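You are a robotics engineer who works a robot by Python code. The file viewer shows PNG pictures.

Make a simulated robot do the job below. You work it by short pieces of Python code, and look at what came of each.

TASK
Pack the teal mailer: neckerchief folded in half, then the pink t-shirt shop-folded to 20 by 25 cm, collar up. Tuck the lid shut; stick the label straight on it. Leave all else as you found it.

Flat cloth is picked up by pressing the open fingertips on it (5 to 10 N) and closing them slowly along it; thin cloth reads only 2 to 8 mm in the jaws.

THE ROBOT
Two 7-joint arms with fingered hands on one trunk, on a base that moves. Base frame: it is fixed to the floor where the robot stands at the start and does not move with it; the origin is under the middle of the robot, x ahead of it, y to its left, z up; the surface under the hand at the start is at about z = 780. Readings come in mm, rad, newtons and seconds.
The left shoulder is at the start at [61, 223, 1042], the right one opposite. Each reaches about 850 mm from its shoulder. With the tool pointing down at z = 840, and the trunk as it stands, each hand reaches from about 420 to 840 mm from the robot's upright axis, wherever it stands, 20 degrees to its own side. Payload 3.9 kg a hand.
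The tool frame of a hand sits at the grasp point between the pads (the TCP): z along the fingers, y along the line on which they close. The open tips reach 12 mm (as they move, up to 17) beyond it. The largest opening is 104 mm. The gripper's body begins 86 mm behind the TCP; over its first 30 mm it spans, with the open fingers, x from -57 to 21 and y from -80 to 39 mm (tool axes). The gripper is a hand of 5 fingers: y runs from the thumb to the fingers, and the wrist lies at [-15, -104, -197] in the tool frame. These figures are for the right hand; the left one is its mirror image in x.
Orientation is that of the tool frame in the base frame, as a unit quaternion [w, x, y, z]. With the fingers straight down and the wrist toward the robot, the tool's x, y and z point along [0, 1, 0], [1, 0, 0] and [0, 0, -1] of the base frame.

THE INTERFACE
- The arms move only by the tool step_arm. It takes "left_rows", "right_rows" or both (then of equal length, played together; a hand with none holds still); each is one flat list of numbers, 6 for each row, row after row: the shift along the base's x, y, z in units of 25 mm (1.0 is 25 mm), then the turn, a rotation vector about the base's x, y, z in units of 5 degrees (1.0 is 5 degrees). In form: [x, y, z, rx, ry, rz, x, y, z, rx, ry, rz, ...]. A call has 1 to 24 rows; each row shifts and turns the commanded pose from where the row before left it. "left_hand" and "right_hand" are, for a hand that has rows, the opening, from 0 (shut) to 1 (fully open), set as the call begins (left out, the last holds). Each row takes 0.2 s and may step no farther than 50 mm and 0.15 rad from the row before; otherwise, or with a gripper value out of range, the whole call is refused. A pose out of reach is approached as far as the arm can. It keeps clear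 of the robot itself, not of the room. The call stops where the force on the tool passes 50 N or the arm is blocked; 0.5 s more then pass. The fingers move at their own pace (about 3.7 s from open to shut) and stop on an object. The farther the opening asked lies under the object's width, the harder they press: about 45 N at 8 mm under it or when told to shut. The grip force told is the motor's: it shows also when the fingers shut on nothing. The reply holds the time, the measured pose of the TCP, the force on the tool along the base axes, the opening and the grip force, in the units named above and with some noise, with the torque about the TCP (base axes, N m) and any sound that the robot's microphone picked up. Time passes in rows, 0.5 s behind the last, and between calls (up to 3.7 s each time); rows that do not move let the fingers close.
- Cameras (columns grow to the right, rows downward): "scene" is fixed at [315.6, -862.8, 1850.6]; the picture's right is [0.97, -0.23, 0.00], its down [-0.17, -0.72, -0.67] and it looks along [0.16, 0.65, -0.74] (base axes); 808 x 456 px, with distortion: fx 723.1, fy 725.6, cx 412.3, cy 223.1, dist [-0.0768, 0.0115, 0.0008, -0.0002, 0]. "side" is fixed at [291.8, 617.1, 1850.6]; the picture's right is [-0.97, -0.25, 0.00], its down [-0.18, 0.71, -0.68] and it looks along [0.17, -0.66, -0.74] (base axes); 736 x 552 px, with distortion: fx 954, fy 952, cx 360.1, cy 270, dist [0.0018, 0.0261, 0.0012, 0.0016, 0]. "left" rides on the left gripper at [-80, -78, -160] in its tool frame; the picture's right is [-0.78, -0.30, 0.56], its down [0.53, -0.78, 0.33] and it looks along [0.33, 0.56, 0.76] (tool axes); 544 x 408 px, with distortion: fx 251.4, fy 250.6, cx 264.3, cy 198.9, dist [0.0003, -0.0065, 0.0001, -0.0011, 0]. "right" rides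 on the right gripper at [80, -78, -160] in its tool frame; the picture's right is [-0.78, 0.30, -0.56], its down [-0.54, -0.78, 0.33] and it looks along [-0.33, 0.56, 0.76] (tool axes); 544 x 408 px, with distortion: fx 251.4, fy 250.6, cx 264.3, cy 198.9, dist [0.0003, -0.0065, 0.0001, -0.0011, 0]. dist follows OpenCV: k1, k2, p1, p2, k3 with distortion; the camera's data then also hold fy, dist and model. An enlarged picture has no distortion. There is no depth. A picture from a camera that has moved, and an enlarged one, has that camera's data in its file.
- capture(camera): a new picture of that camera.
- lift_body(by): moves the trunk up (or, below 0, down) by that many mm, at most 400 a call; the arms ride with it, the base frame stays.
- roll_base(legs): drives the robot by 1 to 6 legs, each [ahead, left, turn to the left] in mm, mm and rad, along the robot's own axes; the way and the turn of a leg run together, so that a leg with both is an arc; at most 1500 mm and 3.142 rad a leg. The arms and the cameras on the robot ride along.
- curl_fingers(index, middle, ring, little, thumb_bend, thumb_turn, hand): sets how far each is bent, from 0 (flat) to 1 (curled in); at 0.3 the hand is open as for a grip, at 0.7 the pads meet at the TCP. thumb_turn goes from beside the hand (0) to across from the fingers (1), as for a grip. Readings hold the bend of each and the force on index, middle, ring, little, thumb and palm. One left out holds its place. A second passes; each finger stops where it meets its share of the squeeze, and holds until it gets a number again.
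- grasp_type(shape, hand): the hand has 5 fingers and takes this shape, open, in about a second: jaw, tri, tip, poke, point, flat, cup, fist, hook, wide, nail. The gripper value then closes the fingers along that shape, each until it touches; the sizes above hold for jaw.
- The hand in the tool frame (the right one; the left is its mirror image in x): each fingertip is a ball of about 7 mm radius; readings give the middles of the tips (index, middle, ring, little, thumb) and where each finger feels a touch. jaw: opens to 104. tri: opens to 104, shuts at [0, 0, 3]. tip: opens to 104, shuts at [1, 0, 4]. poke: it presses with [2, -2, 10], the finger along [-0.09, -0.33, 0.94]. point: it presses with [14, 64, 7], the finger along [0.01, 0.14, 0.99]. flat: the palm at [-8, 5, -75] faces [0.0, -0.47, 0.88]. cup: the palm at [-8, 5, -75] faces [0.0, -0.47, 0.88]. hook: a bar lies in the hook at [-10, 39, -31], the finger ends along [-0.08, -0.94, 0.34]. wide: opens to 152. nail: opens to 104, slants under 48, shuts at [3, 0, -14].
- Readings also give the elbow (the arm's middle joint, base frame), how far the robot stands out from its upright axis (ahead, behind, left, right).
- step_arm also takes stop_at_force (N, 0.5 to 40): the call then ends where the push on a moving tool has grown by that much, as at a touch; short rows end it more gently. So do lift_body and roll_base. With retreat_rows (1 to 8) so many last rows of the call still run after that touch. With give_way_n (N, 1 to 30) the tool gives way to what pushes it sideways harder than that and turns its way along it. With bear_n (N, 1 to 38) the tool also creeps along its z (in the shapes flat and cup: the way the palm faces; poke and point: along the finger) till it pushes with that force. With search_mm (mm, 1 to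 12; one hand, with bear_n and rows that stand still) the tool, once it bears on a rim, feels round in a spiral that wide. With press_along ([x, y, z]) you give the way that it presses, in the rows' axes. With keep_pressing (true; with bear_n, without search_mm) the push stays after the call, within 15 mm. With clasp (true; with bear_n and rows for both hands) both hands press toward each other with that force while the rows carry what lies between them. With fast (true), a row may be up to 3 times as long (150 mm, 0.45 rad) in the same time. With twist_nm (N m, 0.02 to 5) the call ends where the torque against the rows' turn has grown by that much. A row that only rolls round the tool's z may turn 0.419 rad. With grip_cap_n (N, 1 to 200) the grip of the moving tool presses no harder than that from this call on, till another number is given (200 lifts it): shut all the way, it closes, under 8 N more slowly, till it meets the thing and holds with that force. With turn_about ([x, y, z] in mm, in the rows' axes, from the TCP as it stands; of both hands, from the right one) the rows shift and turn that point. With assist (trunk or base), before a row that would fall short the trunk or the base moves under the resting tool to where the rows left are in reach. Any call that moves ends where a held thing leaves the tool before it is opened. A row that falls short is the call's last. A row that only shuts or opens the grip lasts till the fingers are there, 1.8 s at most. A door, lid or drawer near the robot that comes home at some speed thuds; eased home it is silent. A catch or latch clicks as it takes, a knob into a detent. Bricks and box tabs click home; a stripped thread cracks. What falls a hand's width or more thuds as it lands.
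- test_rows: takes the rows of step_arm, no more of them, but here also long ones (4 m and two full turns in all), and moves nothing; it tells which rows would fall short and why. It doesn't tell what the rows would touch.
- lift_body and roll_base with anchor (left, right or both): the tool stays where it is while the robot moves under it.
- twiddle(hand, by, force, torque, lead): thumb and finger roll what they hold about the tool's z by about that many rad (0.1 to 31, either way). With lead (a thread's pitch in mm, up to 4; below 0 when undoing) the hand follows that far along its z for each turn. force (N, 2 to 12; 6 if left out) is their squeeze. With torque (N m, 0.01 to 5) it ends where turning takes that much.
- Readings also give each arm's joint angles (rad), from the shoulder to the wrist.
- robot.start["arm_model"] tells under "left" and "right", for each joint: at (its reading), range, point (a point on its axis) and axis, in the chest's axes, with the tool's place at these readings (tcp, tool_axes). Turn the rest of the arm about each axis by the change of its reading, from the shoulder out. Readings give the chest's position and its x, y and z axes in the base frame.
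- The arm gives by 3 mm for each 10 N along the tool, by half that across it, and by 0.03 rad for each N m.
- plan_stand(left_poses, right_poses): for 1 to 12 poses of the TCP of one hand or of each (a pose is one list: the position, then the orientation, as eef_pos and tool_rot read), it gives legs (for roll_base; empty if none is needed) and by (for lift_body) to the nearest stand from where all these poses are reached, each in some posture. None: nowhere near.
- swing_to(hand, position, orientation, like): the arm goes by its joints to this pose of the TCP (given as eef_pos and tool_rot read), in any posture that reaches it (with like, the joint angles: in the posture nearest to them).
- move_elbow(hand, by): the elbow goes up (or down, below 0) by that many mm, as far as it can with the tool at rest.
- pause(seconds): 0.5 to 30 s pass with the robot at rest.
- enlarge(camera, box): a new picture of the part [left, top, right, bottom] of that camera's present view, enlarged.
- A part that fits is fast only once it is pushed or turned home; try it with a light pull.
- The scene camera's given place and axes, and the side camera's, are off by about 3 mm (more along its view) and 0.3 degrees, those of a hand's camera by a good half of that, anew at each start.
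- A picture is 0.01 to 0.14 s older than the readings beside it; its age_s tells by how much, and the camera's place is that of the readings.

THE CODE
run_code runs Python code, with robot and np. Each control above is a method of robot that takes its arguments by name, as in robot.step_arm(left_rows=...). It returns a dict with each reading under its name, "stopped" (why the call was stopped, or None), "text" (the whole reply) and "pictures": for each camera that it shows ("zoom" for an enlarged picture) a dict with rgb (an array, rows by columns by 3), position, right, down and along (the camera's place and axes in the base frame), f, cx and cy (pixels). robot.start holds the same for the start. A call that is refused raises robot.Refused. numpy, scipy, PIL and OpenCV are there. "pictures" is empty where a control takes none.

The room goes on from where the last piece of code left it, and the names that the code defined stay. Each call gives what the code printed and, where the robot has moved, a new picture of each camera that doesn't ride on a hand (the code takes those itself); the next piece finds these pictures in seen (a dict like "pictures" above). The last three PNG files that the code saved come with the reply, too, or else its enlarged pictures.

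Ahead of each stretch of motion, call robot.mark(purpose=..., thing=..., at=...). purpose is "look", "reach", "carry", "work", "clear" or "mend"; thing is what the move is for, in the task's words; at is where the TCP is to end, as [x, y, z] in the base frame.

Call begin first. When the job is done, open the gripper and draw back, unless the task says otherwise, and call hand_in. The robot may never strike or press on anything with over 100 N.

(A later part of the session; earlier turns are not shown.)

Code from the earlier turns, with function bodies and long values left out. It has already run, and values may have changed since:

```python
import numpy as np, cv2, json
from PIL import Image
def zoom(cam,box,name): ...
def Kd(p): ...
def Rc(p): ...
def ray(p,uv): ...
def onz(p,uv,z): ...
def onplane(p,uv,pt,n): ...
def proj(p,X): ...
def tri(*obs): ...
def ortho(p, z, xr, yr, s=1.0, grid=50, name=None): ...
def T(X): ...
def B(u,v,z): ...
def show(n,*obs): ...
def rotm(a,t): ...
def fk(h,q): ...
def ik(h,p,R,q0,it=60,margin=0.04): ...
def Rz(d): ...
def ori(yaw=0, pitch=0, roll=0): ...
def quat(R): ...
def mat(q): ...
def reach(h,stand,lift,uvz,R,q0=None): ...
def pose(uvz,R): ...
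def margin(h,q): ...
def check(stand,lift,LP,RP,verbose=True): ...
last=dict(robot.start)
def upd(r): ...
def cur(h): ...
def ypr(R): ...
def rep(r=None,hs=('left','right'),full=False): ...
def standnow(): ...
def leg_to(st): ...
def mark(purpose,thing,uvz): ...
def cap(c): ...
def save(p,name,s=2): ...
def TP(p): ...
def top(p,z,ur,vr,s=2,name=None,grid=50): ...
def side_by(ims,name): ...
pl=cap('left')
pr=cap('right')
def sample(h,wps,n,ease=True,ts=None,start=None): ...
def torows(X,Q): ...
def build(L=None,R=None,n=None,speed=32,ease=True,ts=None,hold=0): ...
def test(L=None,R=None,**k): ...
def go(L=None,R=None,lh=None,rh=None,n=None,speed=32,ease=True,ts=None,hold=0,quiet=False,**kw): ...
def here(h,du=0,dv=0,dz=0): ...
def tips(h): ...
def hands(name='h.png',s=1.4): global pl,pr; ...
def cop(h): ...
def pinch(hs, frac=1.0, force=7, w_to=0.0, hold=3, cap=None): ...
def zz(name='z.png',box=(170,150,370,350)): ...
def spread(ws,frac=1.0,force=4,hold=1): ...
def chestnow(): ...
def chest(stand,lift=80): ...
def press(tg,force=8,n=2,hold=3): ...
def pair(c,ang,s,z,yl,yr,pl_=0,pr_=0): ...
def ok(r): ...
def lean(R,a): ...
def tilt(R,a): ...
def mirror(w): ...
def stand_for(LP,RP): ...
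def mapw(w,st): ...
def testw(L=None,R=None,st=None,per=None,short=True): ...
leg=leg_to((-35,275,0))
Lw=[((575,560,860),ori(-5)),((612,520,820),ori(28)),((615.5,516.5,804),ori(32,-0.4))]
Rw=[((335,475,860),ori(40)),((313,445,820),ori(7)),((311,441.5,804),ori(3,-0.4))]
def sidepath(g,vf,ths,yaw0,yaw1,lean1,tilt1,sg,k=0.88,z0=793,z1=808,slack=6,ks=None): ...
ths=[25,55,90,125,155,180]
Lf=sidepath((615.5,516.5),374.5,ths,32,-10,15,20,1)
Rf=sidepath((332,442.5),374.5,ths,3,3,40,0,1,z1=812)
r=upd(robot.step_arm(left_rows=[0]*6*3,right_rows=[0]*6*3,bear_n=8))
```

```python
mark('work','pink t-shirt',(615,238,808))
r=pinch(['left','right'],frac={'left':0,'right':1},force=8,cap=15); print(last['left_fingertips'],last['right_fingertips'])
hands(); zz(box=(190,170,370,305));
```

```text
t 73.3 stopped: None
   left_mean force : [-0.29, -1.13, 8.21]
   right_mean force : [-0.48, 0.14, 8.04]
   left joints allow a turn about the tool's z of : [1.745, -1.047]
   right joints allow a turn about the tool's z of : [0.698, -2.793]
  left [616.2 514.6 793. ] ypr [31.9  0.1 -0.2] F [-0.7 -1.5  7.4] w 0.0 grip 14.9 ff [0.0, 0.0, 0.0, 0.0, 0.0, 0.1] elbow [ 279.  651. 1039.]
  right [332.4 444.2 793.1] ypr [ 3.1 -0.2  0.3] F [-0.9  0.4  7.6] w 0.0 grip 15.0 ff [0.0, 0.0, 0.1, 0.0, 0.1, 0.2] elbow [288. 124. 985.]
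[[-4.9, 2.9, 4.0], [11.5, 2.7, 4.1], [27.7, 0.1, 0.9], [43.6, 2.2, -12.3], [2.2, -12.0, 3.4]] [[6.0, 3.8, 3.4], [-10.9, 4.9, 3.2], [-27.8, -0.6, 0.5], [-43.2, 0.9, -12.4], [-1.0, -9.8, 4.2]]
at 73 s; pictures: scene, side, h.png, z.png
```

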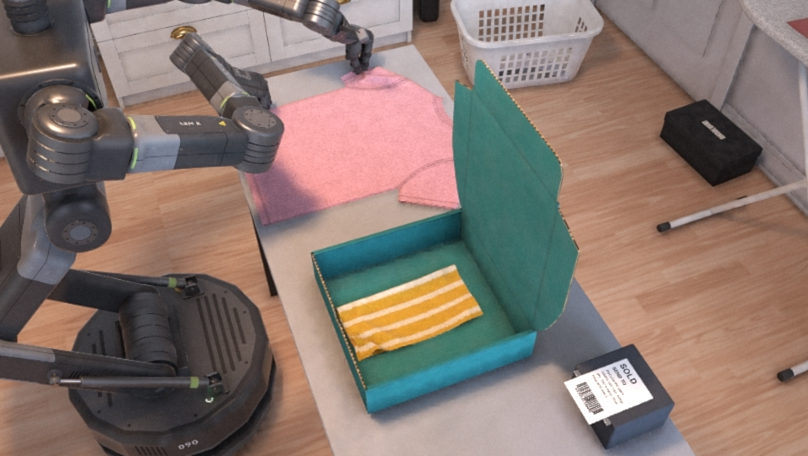

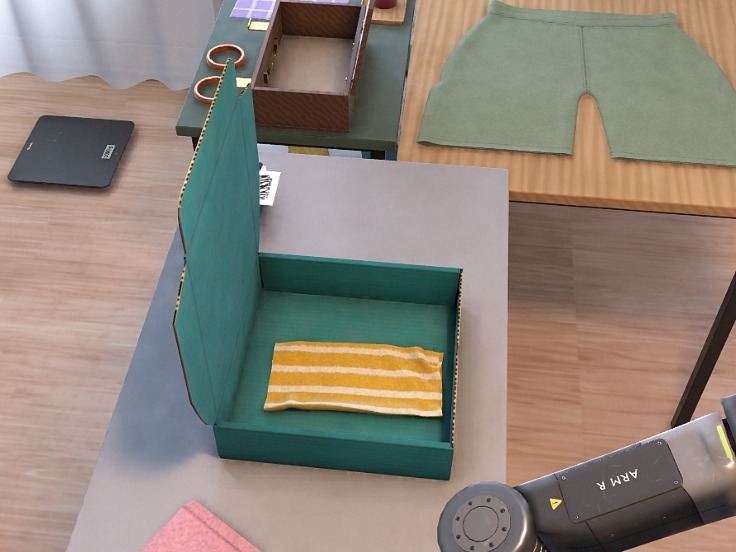

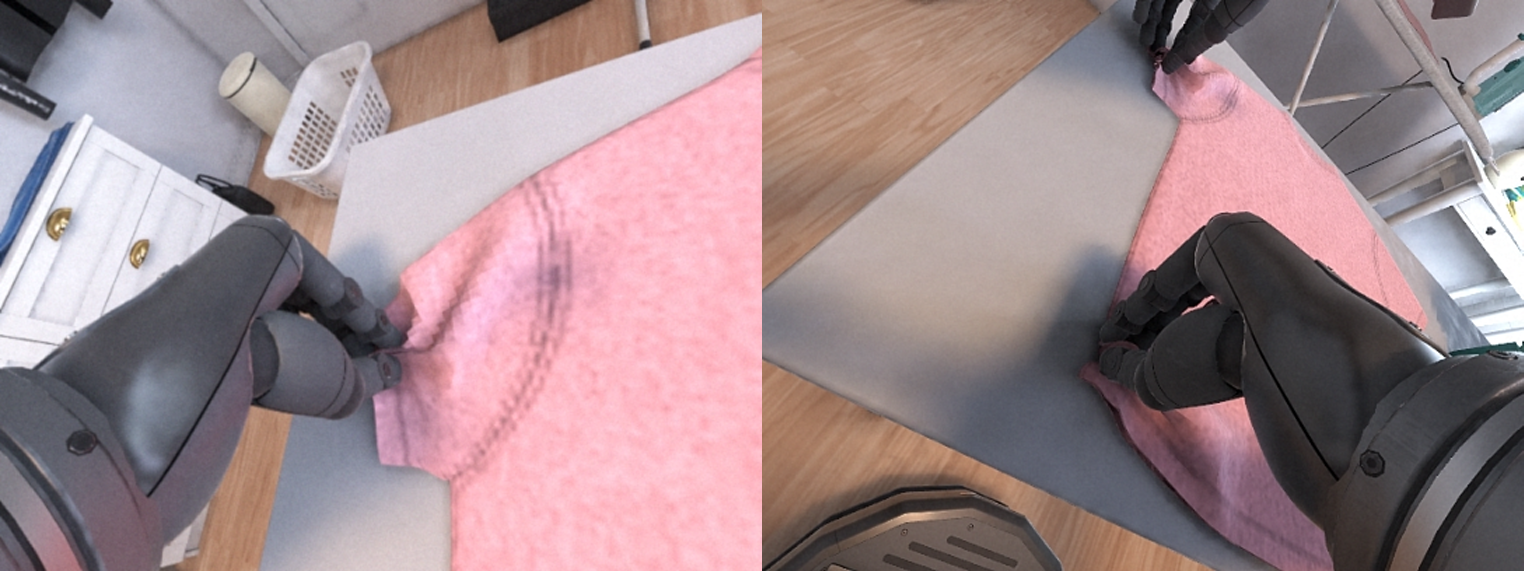

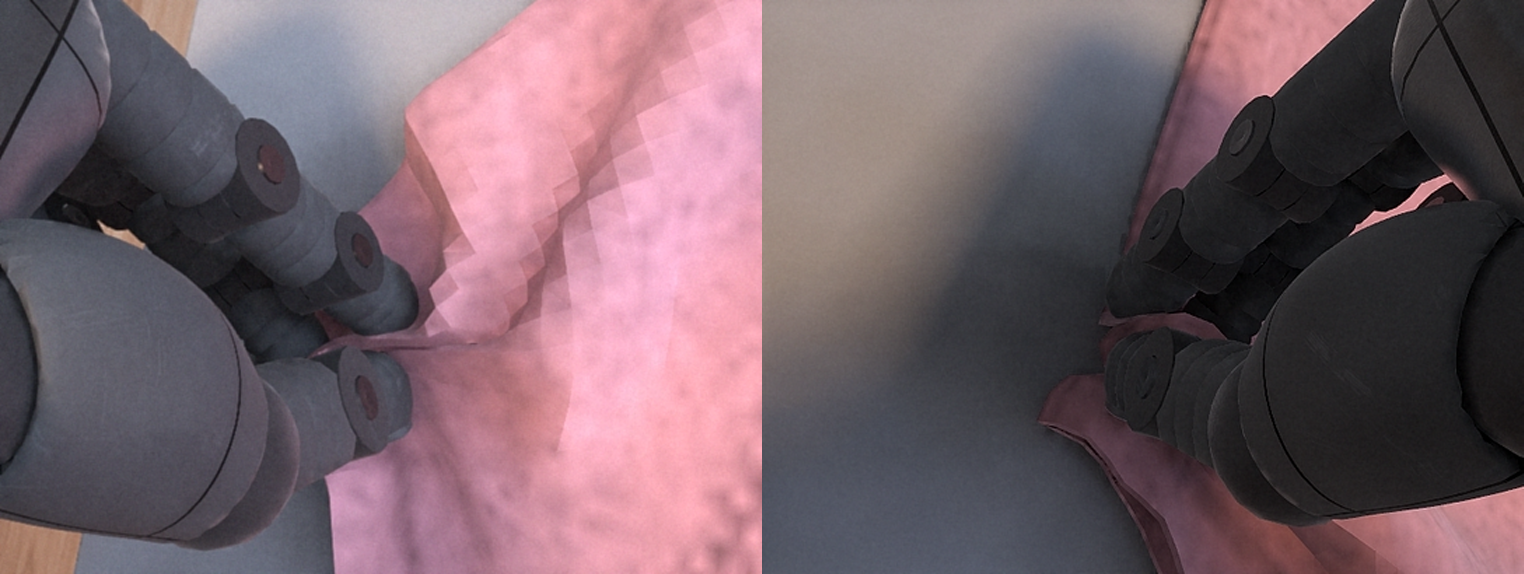

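```python
def shirtview(name='t.png',z=783,ur=(230,800),vr=(-40,600),s=1.1):
    global Sz,pl,pr
    Sz=robot.enlarge(camera='scene',box=[200,40,500,240])['pictures']['zoom']; pl=cap('left');pr=cap('right')
    a=top(pl,z,ur,vr,s);b=top(pr,z,ur,vr,s)
    Image.fromarray(Sz['rgb']).save('a1.png')
    side_by([top(Sz,z,ur,vr,s),a,b],name)
shirtview(s=0.9)
```

```text
at 73 s; pictures: a1.png, t.png
```

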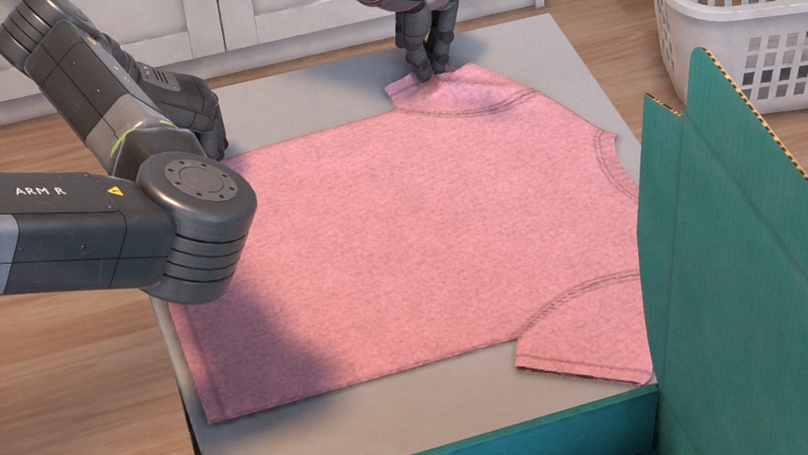

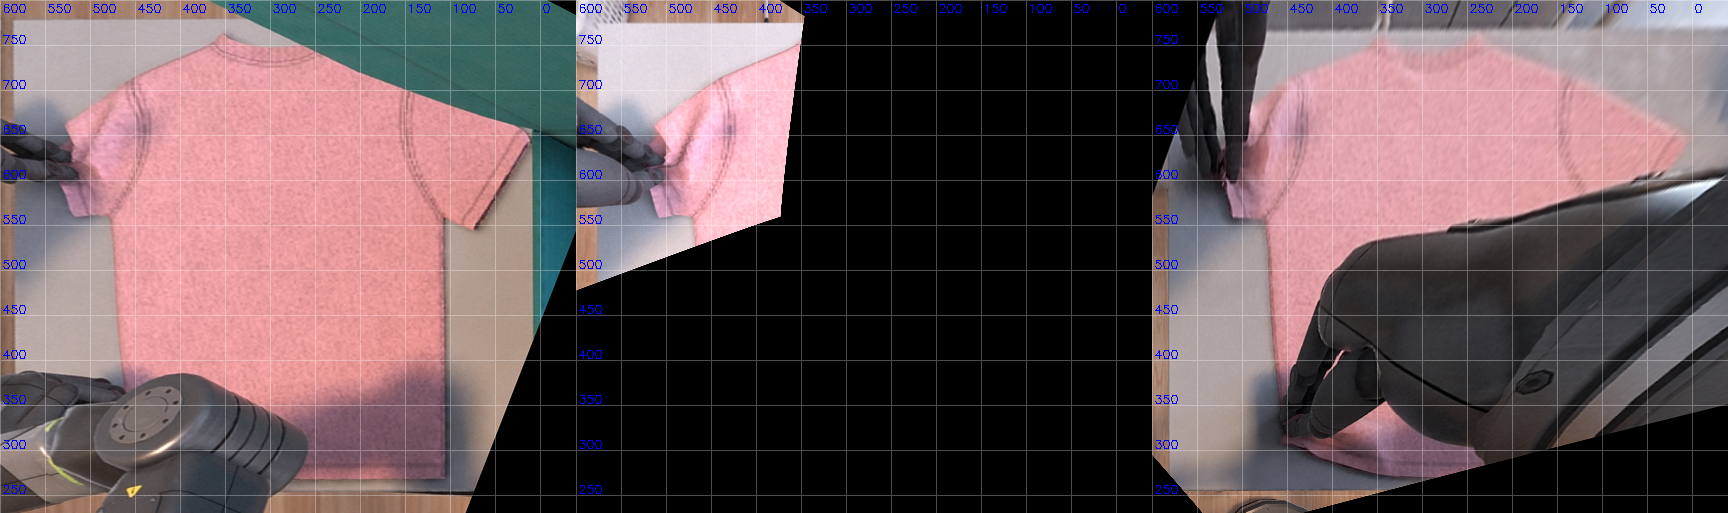

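```python
ths=[35,65,95,125,155,180]
Lf=sidepath((616,528),387,ths,32,-10,15,20,1,k=0.85); Rf=sidepath((333,454.5),387,ths,3,3,40,0,1,z1=812,k=0.85)
for a,b in zip(Lf,Rf): print(np.round(a[0]),np.round(b[0]))
if ok(test(Lf[:3],Rf[:3],ts=[35,65,95])): r=go(Lf[:3],Rf[:3],ts=[35,65,95],n=10)
print(last['left_fingertips'],last['right_fingertips'])
shirtview(s=0.9); hands()
```

```text
[616. 502. 865.] [333. 441. 830.]
[616. 446. 907.] [333. 415. 852.]
[616. 375. 920.] [333. 381. 860.]
[616. 309. 902.] [333. 351. 853.]
[616. 264. 857.] [333. 331. 834.]
[616. 252. 808.] [333. 326. 812.]
rows 8 | every row is in reach
left fingertips at the last pose, as now bent (base frame): [[563.0, 451.0, 911.0], [558.0, 470.0, 913.0], [549.0, 483.0, 918.0], [543.0, 496.0, 932.0], [547.0, 455.0, 909.0]]
right fingertips at the last pose, as now bent (base frame): [[282.0, 431.0, 854.0], [285.0, 415.0, 849.0], [284.0, 397.0, 846.0], [288.0, 379.0, 852.0], [269.0, 421.0, 852.0]]
t 76.7 stopped: None
   left joints allow a turn about the tool's z of : [2.094, -1.396]
   right joints allow a turn about the tool's z of : [1.222, -2.793]
  left [615.2 376.8 915.5] ypr [11.2 11.8  5.8] F [-0.1  0.2  0. ] w 0.0 grip 14.9 ff [0.1, 0.1, 0.0, 0.0, 0.0, 0.0] elbow [ 310.  601. 1090.]
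  right [334.4 380.5 856. ] ypr [ 3.1  1.1 21.1] F [-0.5  0.2  0.1] w 0.0 grip 15.1 ff [0.1, 0.0, 0.0, 0.1, 0.0, 0.0] elbow [285.  -2. 976.]
[[-9.3, 1.9, 3.8], [12.0, 2.8, 3.0], [27.7, 0.1, 0.9], [43.6, 2.2, -12.3], [-0.5, -10.0, 4.7]] [[6.4, 4.2, 5.2], [-10.9, 4.9, 3.2], [-27.8, -0.6, 0.5], [-43.2, 0.9, -12.4], [-1.0, -9.2, 3.1]]
at 77 s; pictures: scene, side, a1.png, t.png, h.png
```

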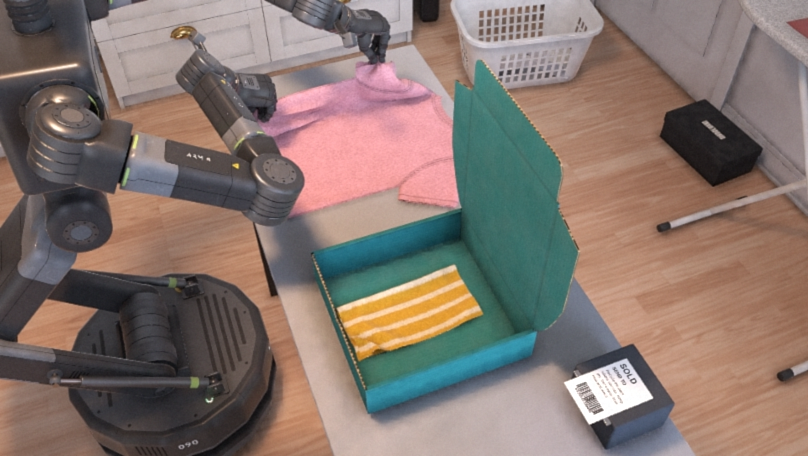

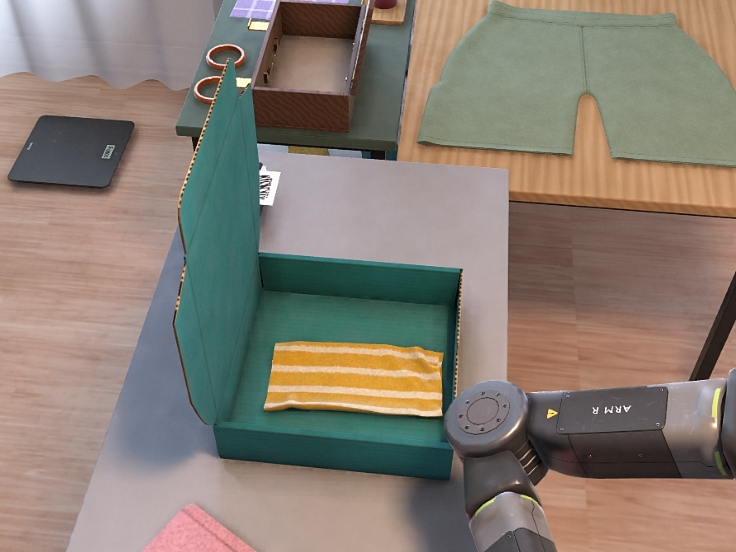

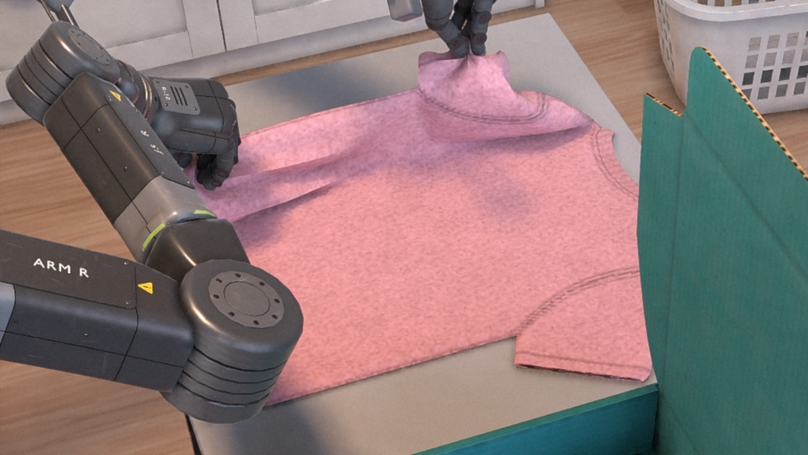

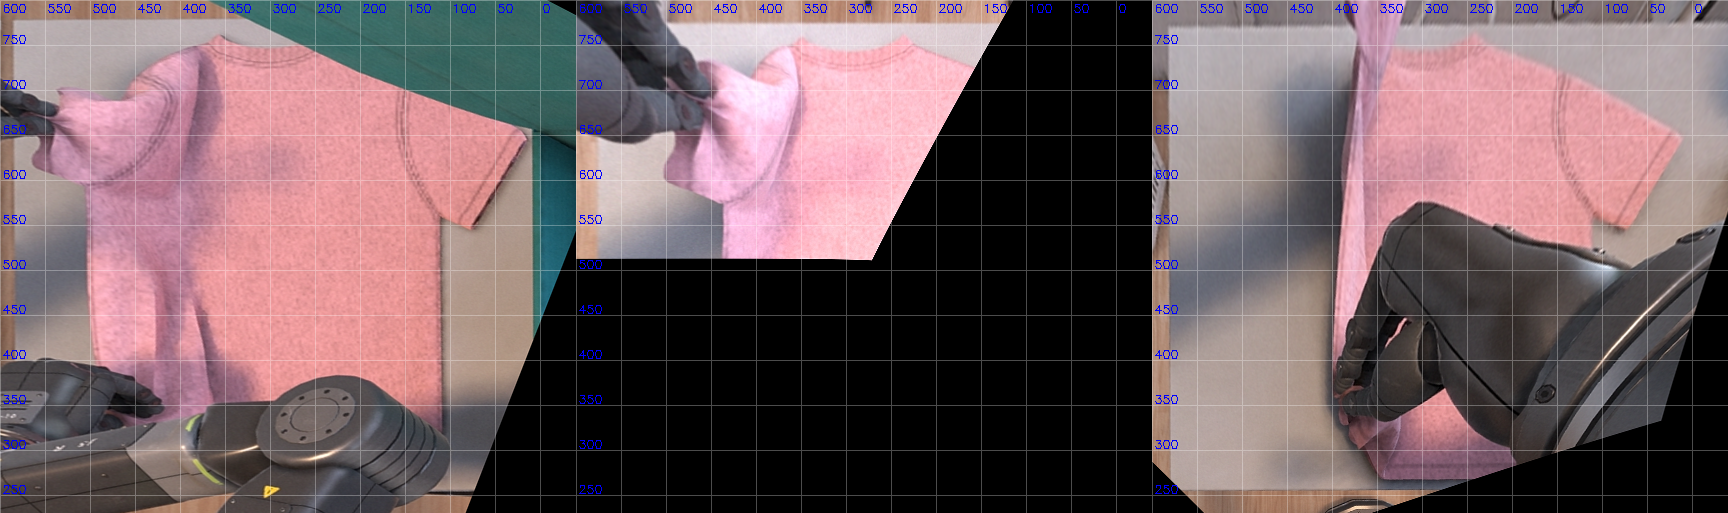

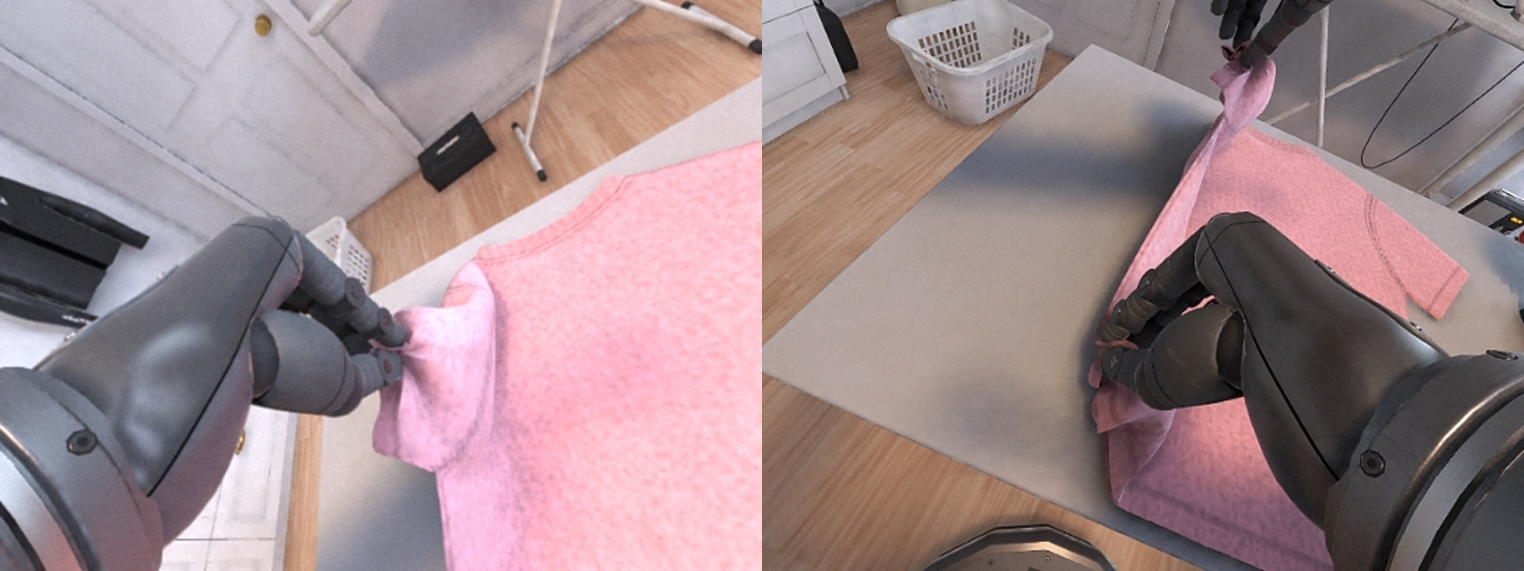

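```python
Lw=[((618,309,902),Lf[3][1]),((619,263,857),Lf[4][1]),((619,249,812),Lf[5][1])]
Rw=[((330,350,853),Rf[3][1]),((327,328,836),Rf[4][1]),((326,320,815),Rf[5][1])]
if ok(test(Lw,Rw,ts=[30,60,85])): r=go(Lw,Rw,ts=[30,60,85],n=10)
print(last['left_fingertips'],last['right_fingertips'])
shirtview(s=0.9); hands()
```

```text
rows 6 | every row is in reach
left fingertips at the last pose, as now bent (base frame): [[583.0, 324.0, 806.0], [582.0, 343.0, 814.0], [578.0, 358.0, 820.0], [574.0, 368.0, 836.0], [571.0, 333.0, 805.0]]
right fingertips at the last pose, as now bent (base frame): [[282.0, 370.0, 815.0], [284.0, 357.0, 805.0], [283.0, 341.0, 797.0], [288.0, 322.0, 797.0], [270.0, 361.0, 812.0]]
t 80.3 stopped: None
   left joints allow a turn about the tool's z of : [1.571, -0.873]
   right joints allow a turn about the tool's z of : [1.571, -2.443]
  left [618.9 248.8 812.5] ypr [-4.6 18.2 17.7] F [-0.9  0.4  0.4] w 0.0 grip 15.2 ff [0.0, 0.1, 0.1, 0.0, 0.0, 0.0] elbow [ 315.  488. 1043.]
  right [325.4 320.9 815.4] ypr [ 3.7  2.2 39.9] F [0.7 0.  0.2] w 0.0 grip 15.5 ff [0.0, 0.0, 0.0, 0.0, 0.0, 0.1] elbow [ 201. -122.  942.]
[[-9.3, 1.9, 3.8], [12.0, 2.8, 3.0], [27.7, 0.1, 0.9], [43.6, 2.2, -12.3], [-0.5, -10.0, 4.7]] [[6.4, 4.2, 5.2], [-10.9, 4.9, 3.2], [-27.5, -0.4, 0.9], [-43.2, 0.9, -12.4], [-1.0, -9.2, 3.1]]
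at 80 s; pictures: scene, side, a1.png, t.png, h.png
```

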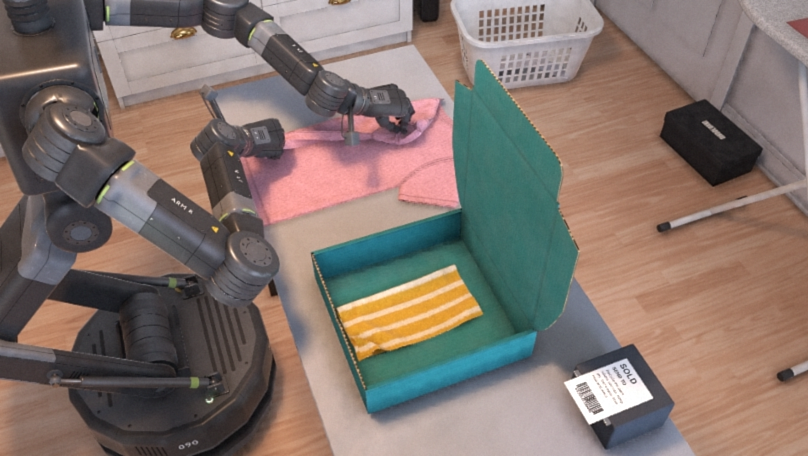

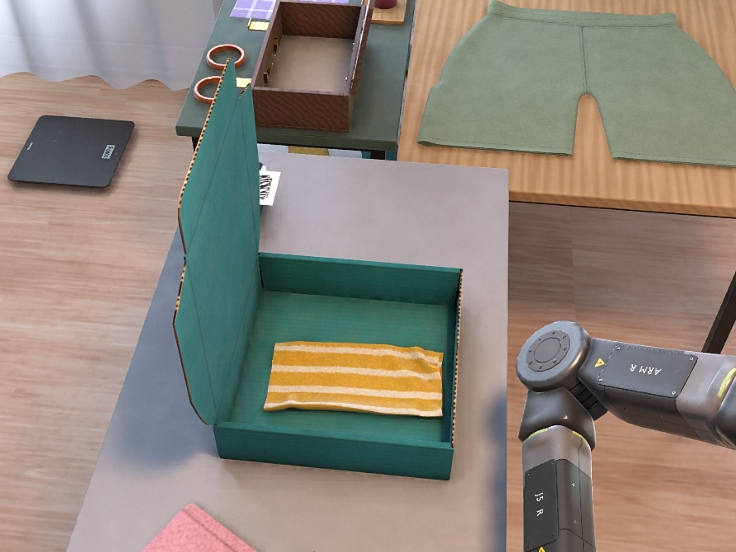

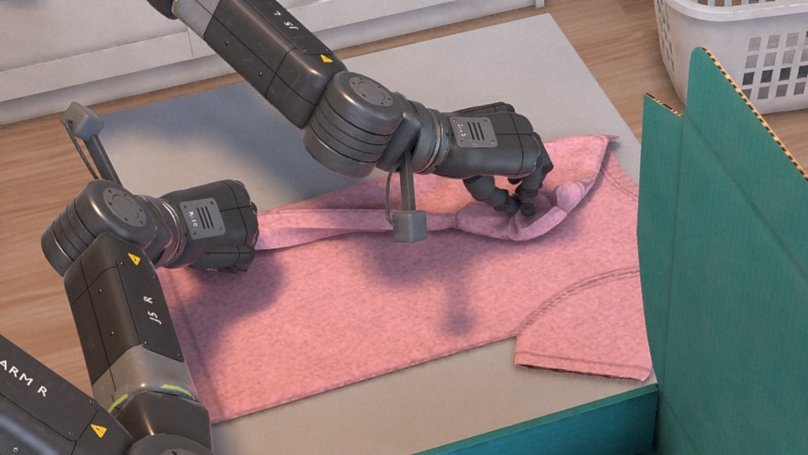

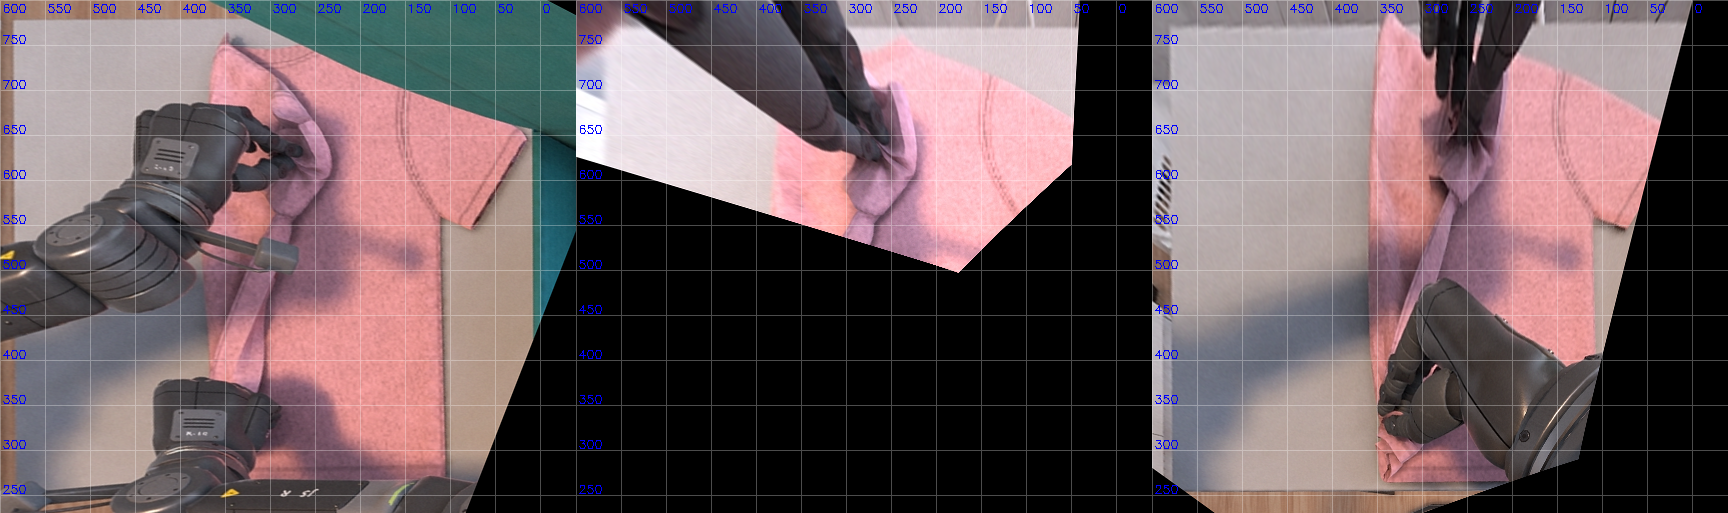

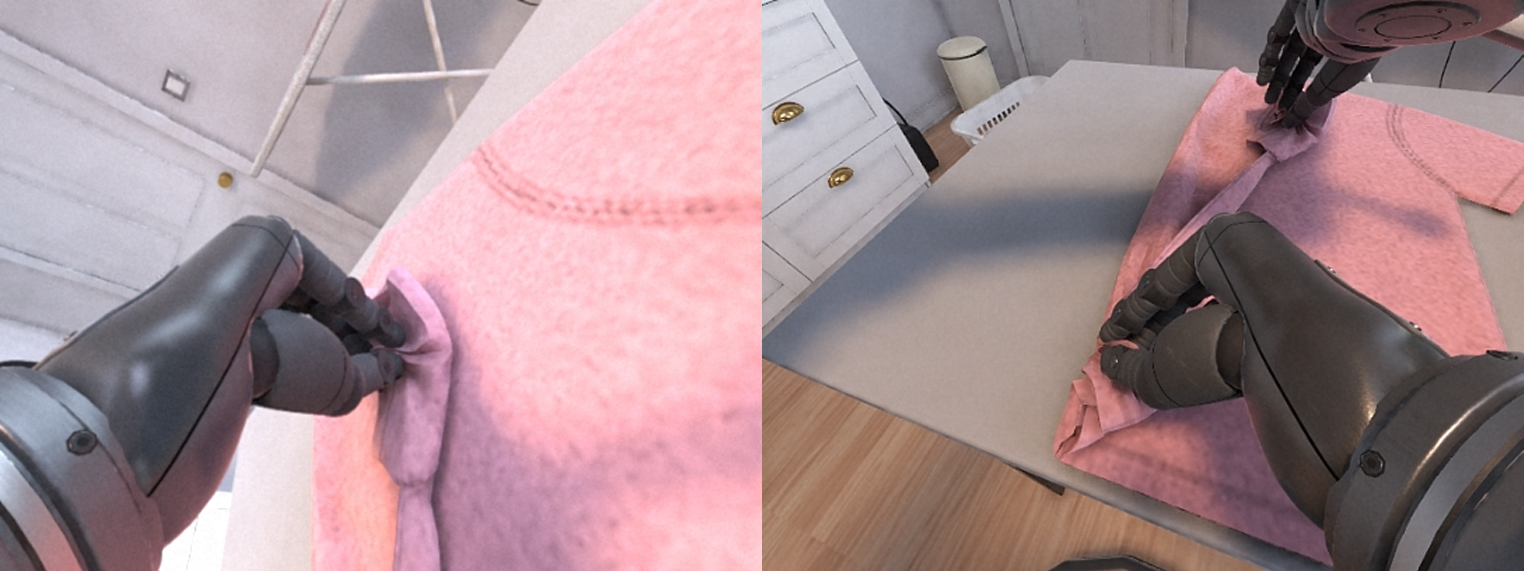

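```python
mark('mend','pink t-shirt',(616,526,794))
Lw=[((618,268,862),Lf[4][1]),((617,320,905),Lf[3][1]),((616,385,922),Lf[2][1]),((616,455,905),Lf[1][1]),((616,508,858),Lf[0][1]),((616,526,812),ori(31,0)),((616,525,795),ori(32,0))]
Rw=[((327,332,838),Rf[4][1]),((329,356,855),Rf[3][1]),((331,387,861),Rf[2][1]),((332,420,852),Rf[1][1]),((332,446,829),Rf[0][1]),((332,455,806),ori(3,0)),((332,454,795),ori(3,0))]
ts=[25,55,85,115,145,172,182]
if ok(test(Lw,Rw,ts=ts)):
    r=go(Lw,Rw,ts=ts,n=16,quiet=True)
    r=upd(robot.step_arm(left_rows=[0]*6*2,right_rows=[0]*6*2,bear_n=3))
    r=spread({'left':36,'right':40},frac={'left':0,'right':1},force=3)
shirtview(s=0.9); hands()
```

```text
rows 15 | every row is in reach
left fingertips at the last pose, as now bent (base frame): [[546.0, 598.0, 791.0], [534.0, 615.0, 792.0], [521.0, 625.0, 795.0], [512.0, 638.0, 807.0], [531.0, 598.0, 791.0]]
right fingertips at the last pose, as now bent (base frame): [[270.0, 501.0, 790.0], [273.0, 484.0, 791.0], [272.0, 467.0, 795.0], [276.0, 452.0, 807.0], [259.0, 492.0, 792.0]]
t 87.0 stopped: None
   left joints allow a turn about the tool's z of : [1.745, -1.047]
   right joints allow a turn about the tool's z of : [0.524, -2.967]
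  left [616.6 527.3 792.4] ypr [31.9  0.1  0. ] F [0.2 0.1 3.3] w 23.4 grip 1.4 ff [0.1, 0.0, 0.0, 0.1, 0.1, 0.0] elbow [ 275.  657. 1038.]
  right [311.2 454.4 793.3] ypr [ 3.   0.2 -0. ] F [0.9 0.7 3.1] w 40.0 grip 0.1 ff [0.0, 0.0, 0.0, 0.0, 0.1, 0.0] elbow [282. 139. 980.]
at 87 s; pictures: scene, side, a1.png, t.png, h.png
```

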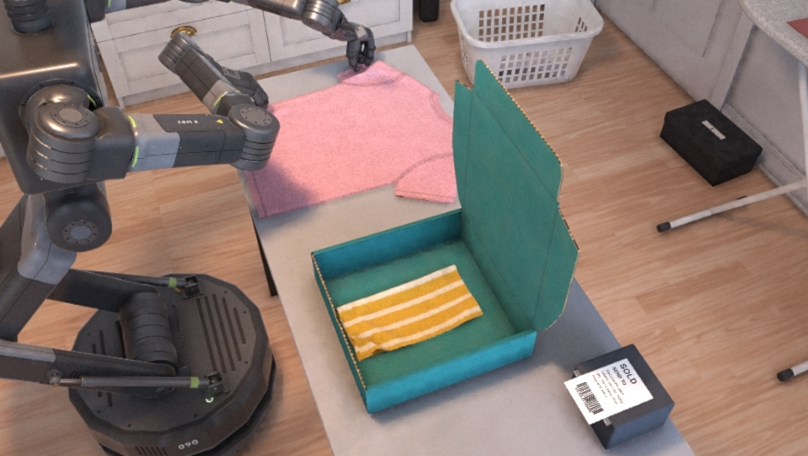

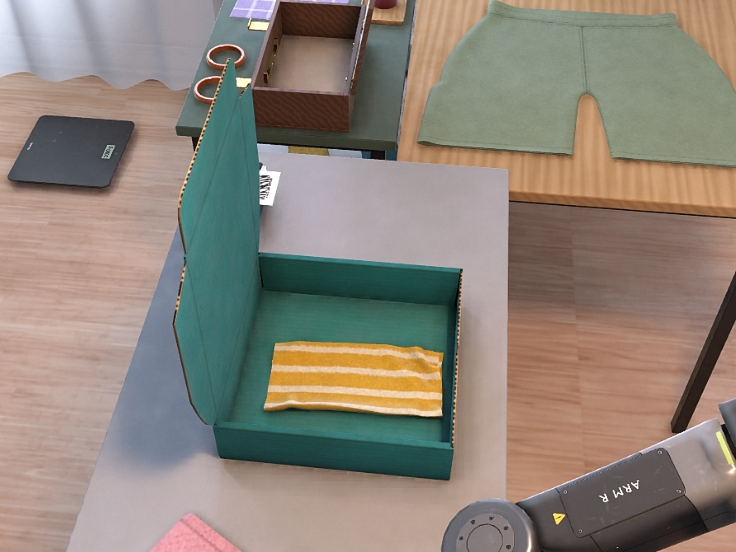

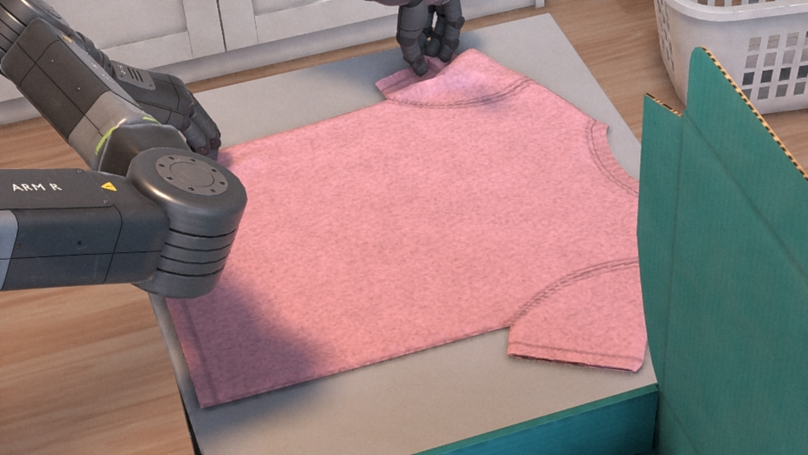

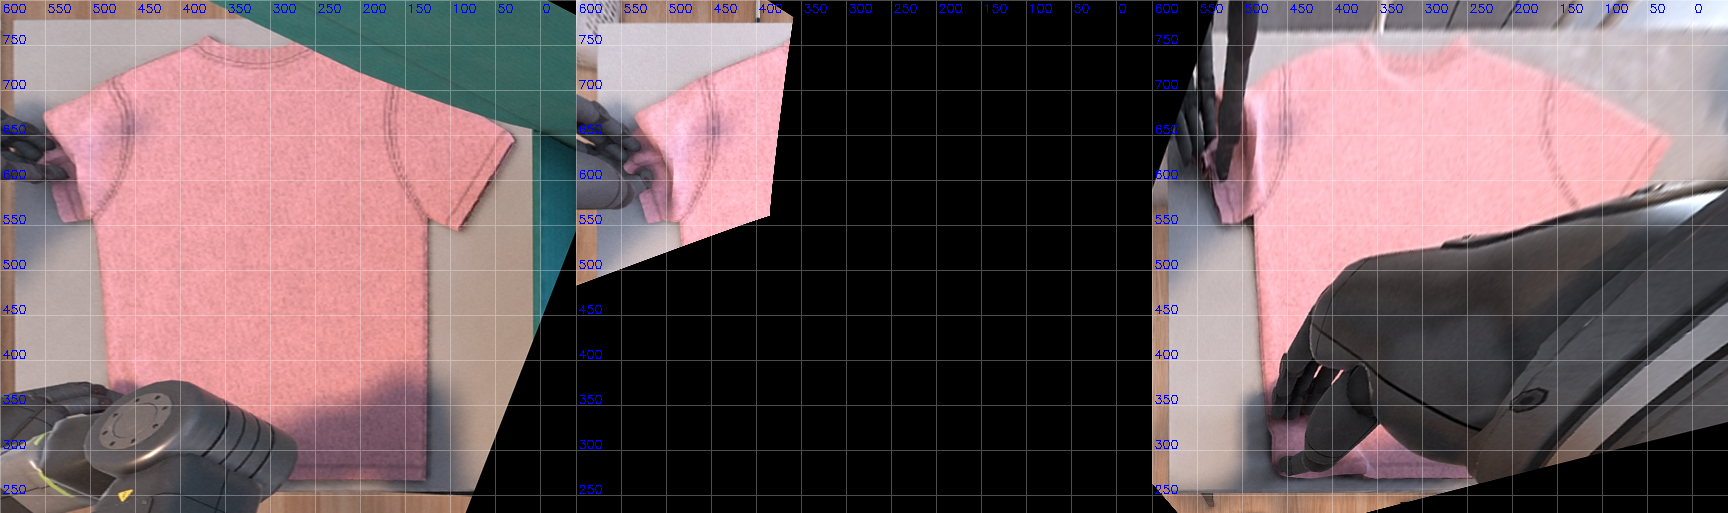

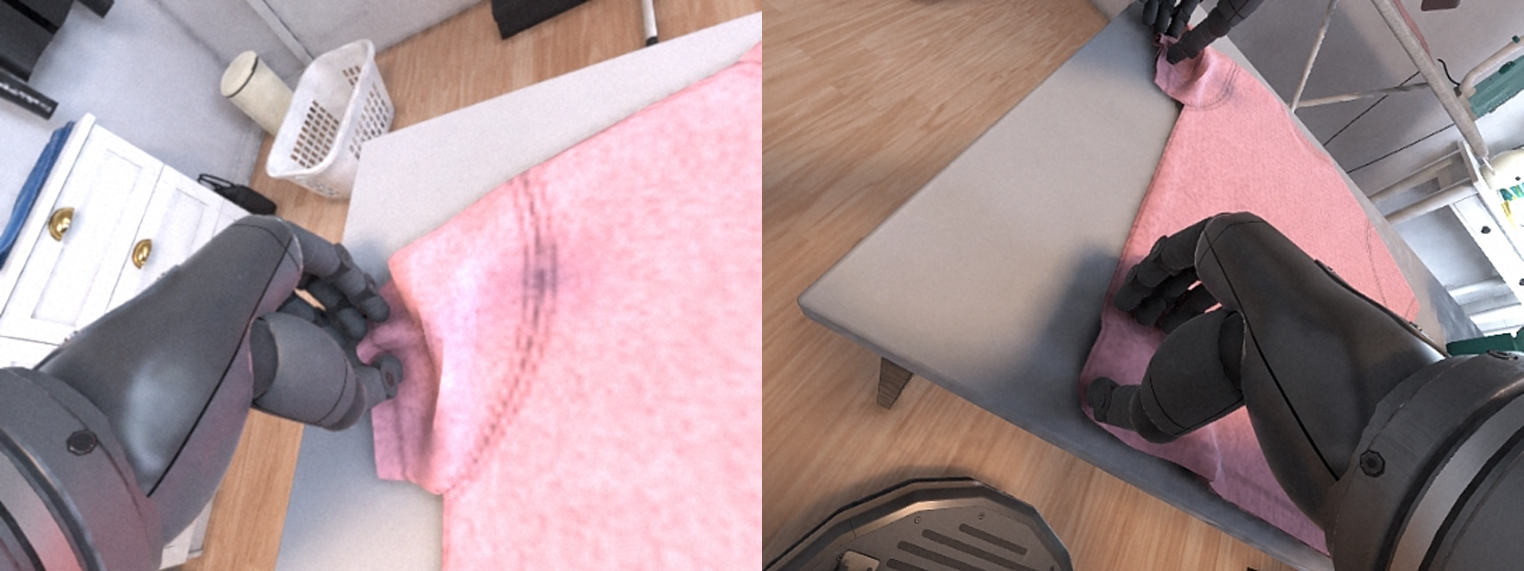

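```python
mark('reach','pink t-shirt',(615,520,793))
Lw=[((616,527,822),ori(26)),((615,524,834),ori(-20)),((614,520,822),ori(-62,-0.3))]
Rw=[((309,453,818),ori(9)),((298,447,826),ori(50)),((287,441,810),ori(90,-0.3))]
if ok(test(Lw,Rw,ts=[1,3,5])): r=go(Lw,Rw,lh=0.30,rh=0.27,ts=[1,3,5],n=14)
shirtview(s=0.9); hands()
side_by([top(pl,784,(480,720),(420,620),3,grid=20),top(pr,783,(240,480),(330,530),3,grid=20)],'t2.png'); print(tips('left'),tips('right'))
```

```text
rows 22 | every row is in reach
left fingertips at the last pose, as now bent (base frame): [[545.0, 576.0, 817.0], [557.0, 588.0, 817.0], [570.0, 599.0, 819.0], [583.0, 606.0, 832.0], [530.0, 607.0, 819.0]]
right fingertips at the last pose, as now bent (base frame): [[215.0, 500.0, 804.0], [232.0, 502.0, 804.0], [249.0, 506.0, 808.0], [262.0, 510.0, 820.0], [229.0, 446.0, 806.0]]
t 88.2 stopped: stopped in row 5 (right hand): the held thing left the tool; the commanded pose is now the measured one
   left joints allow a turn about the tool's z of : [1.745, -1.047]
   right joints allow a turn about the tool's z of : [0.698, -2.967]
   stopped in row 5 (right hand) : the held thing left the tool; the commanded pose is now the measured one
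  left [615.8 526.7 808.4] ypr [29.2 -0.5 -0.1] F [0.1 0.1 0.3] w 31.7 grip 0.0 ff [0.0, 0.0, 0.1, 0.0, 0.0, 0.0] elbow [ 273.  664. 1045.]
  right [310.6 453.6 806.2] ypr [ 5.8 -0.  -0.3] F [-0.1 -0.1 -0.2] w 27.0 grip 0.1 ff [0.0, 0.1, 0.0, 0.0, 0.0, 0.0] elbow [286. 135. 986.]
[[638.  532.6 804.2]
 [630.6 547.6 803.9]
 [622.4 562.5 808.7]
 [617.1 575.3 820.1]
 [595.5 514.6 805.2]] [[331.5 461.  802.7]
 [332.5 444.9 802.5]
 [334.9 428.4 806.4]
 [339.3 413.6 818.4]
 [288.7 451.4 803.1]]
at 88 s; pictures: scene, side, t.png, h.png, t2.png
```

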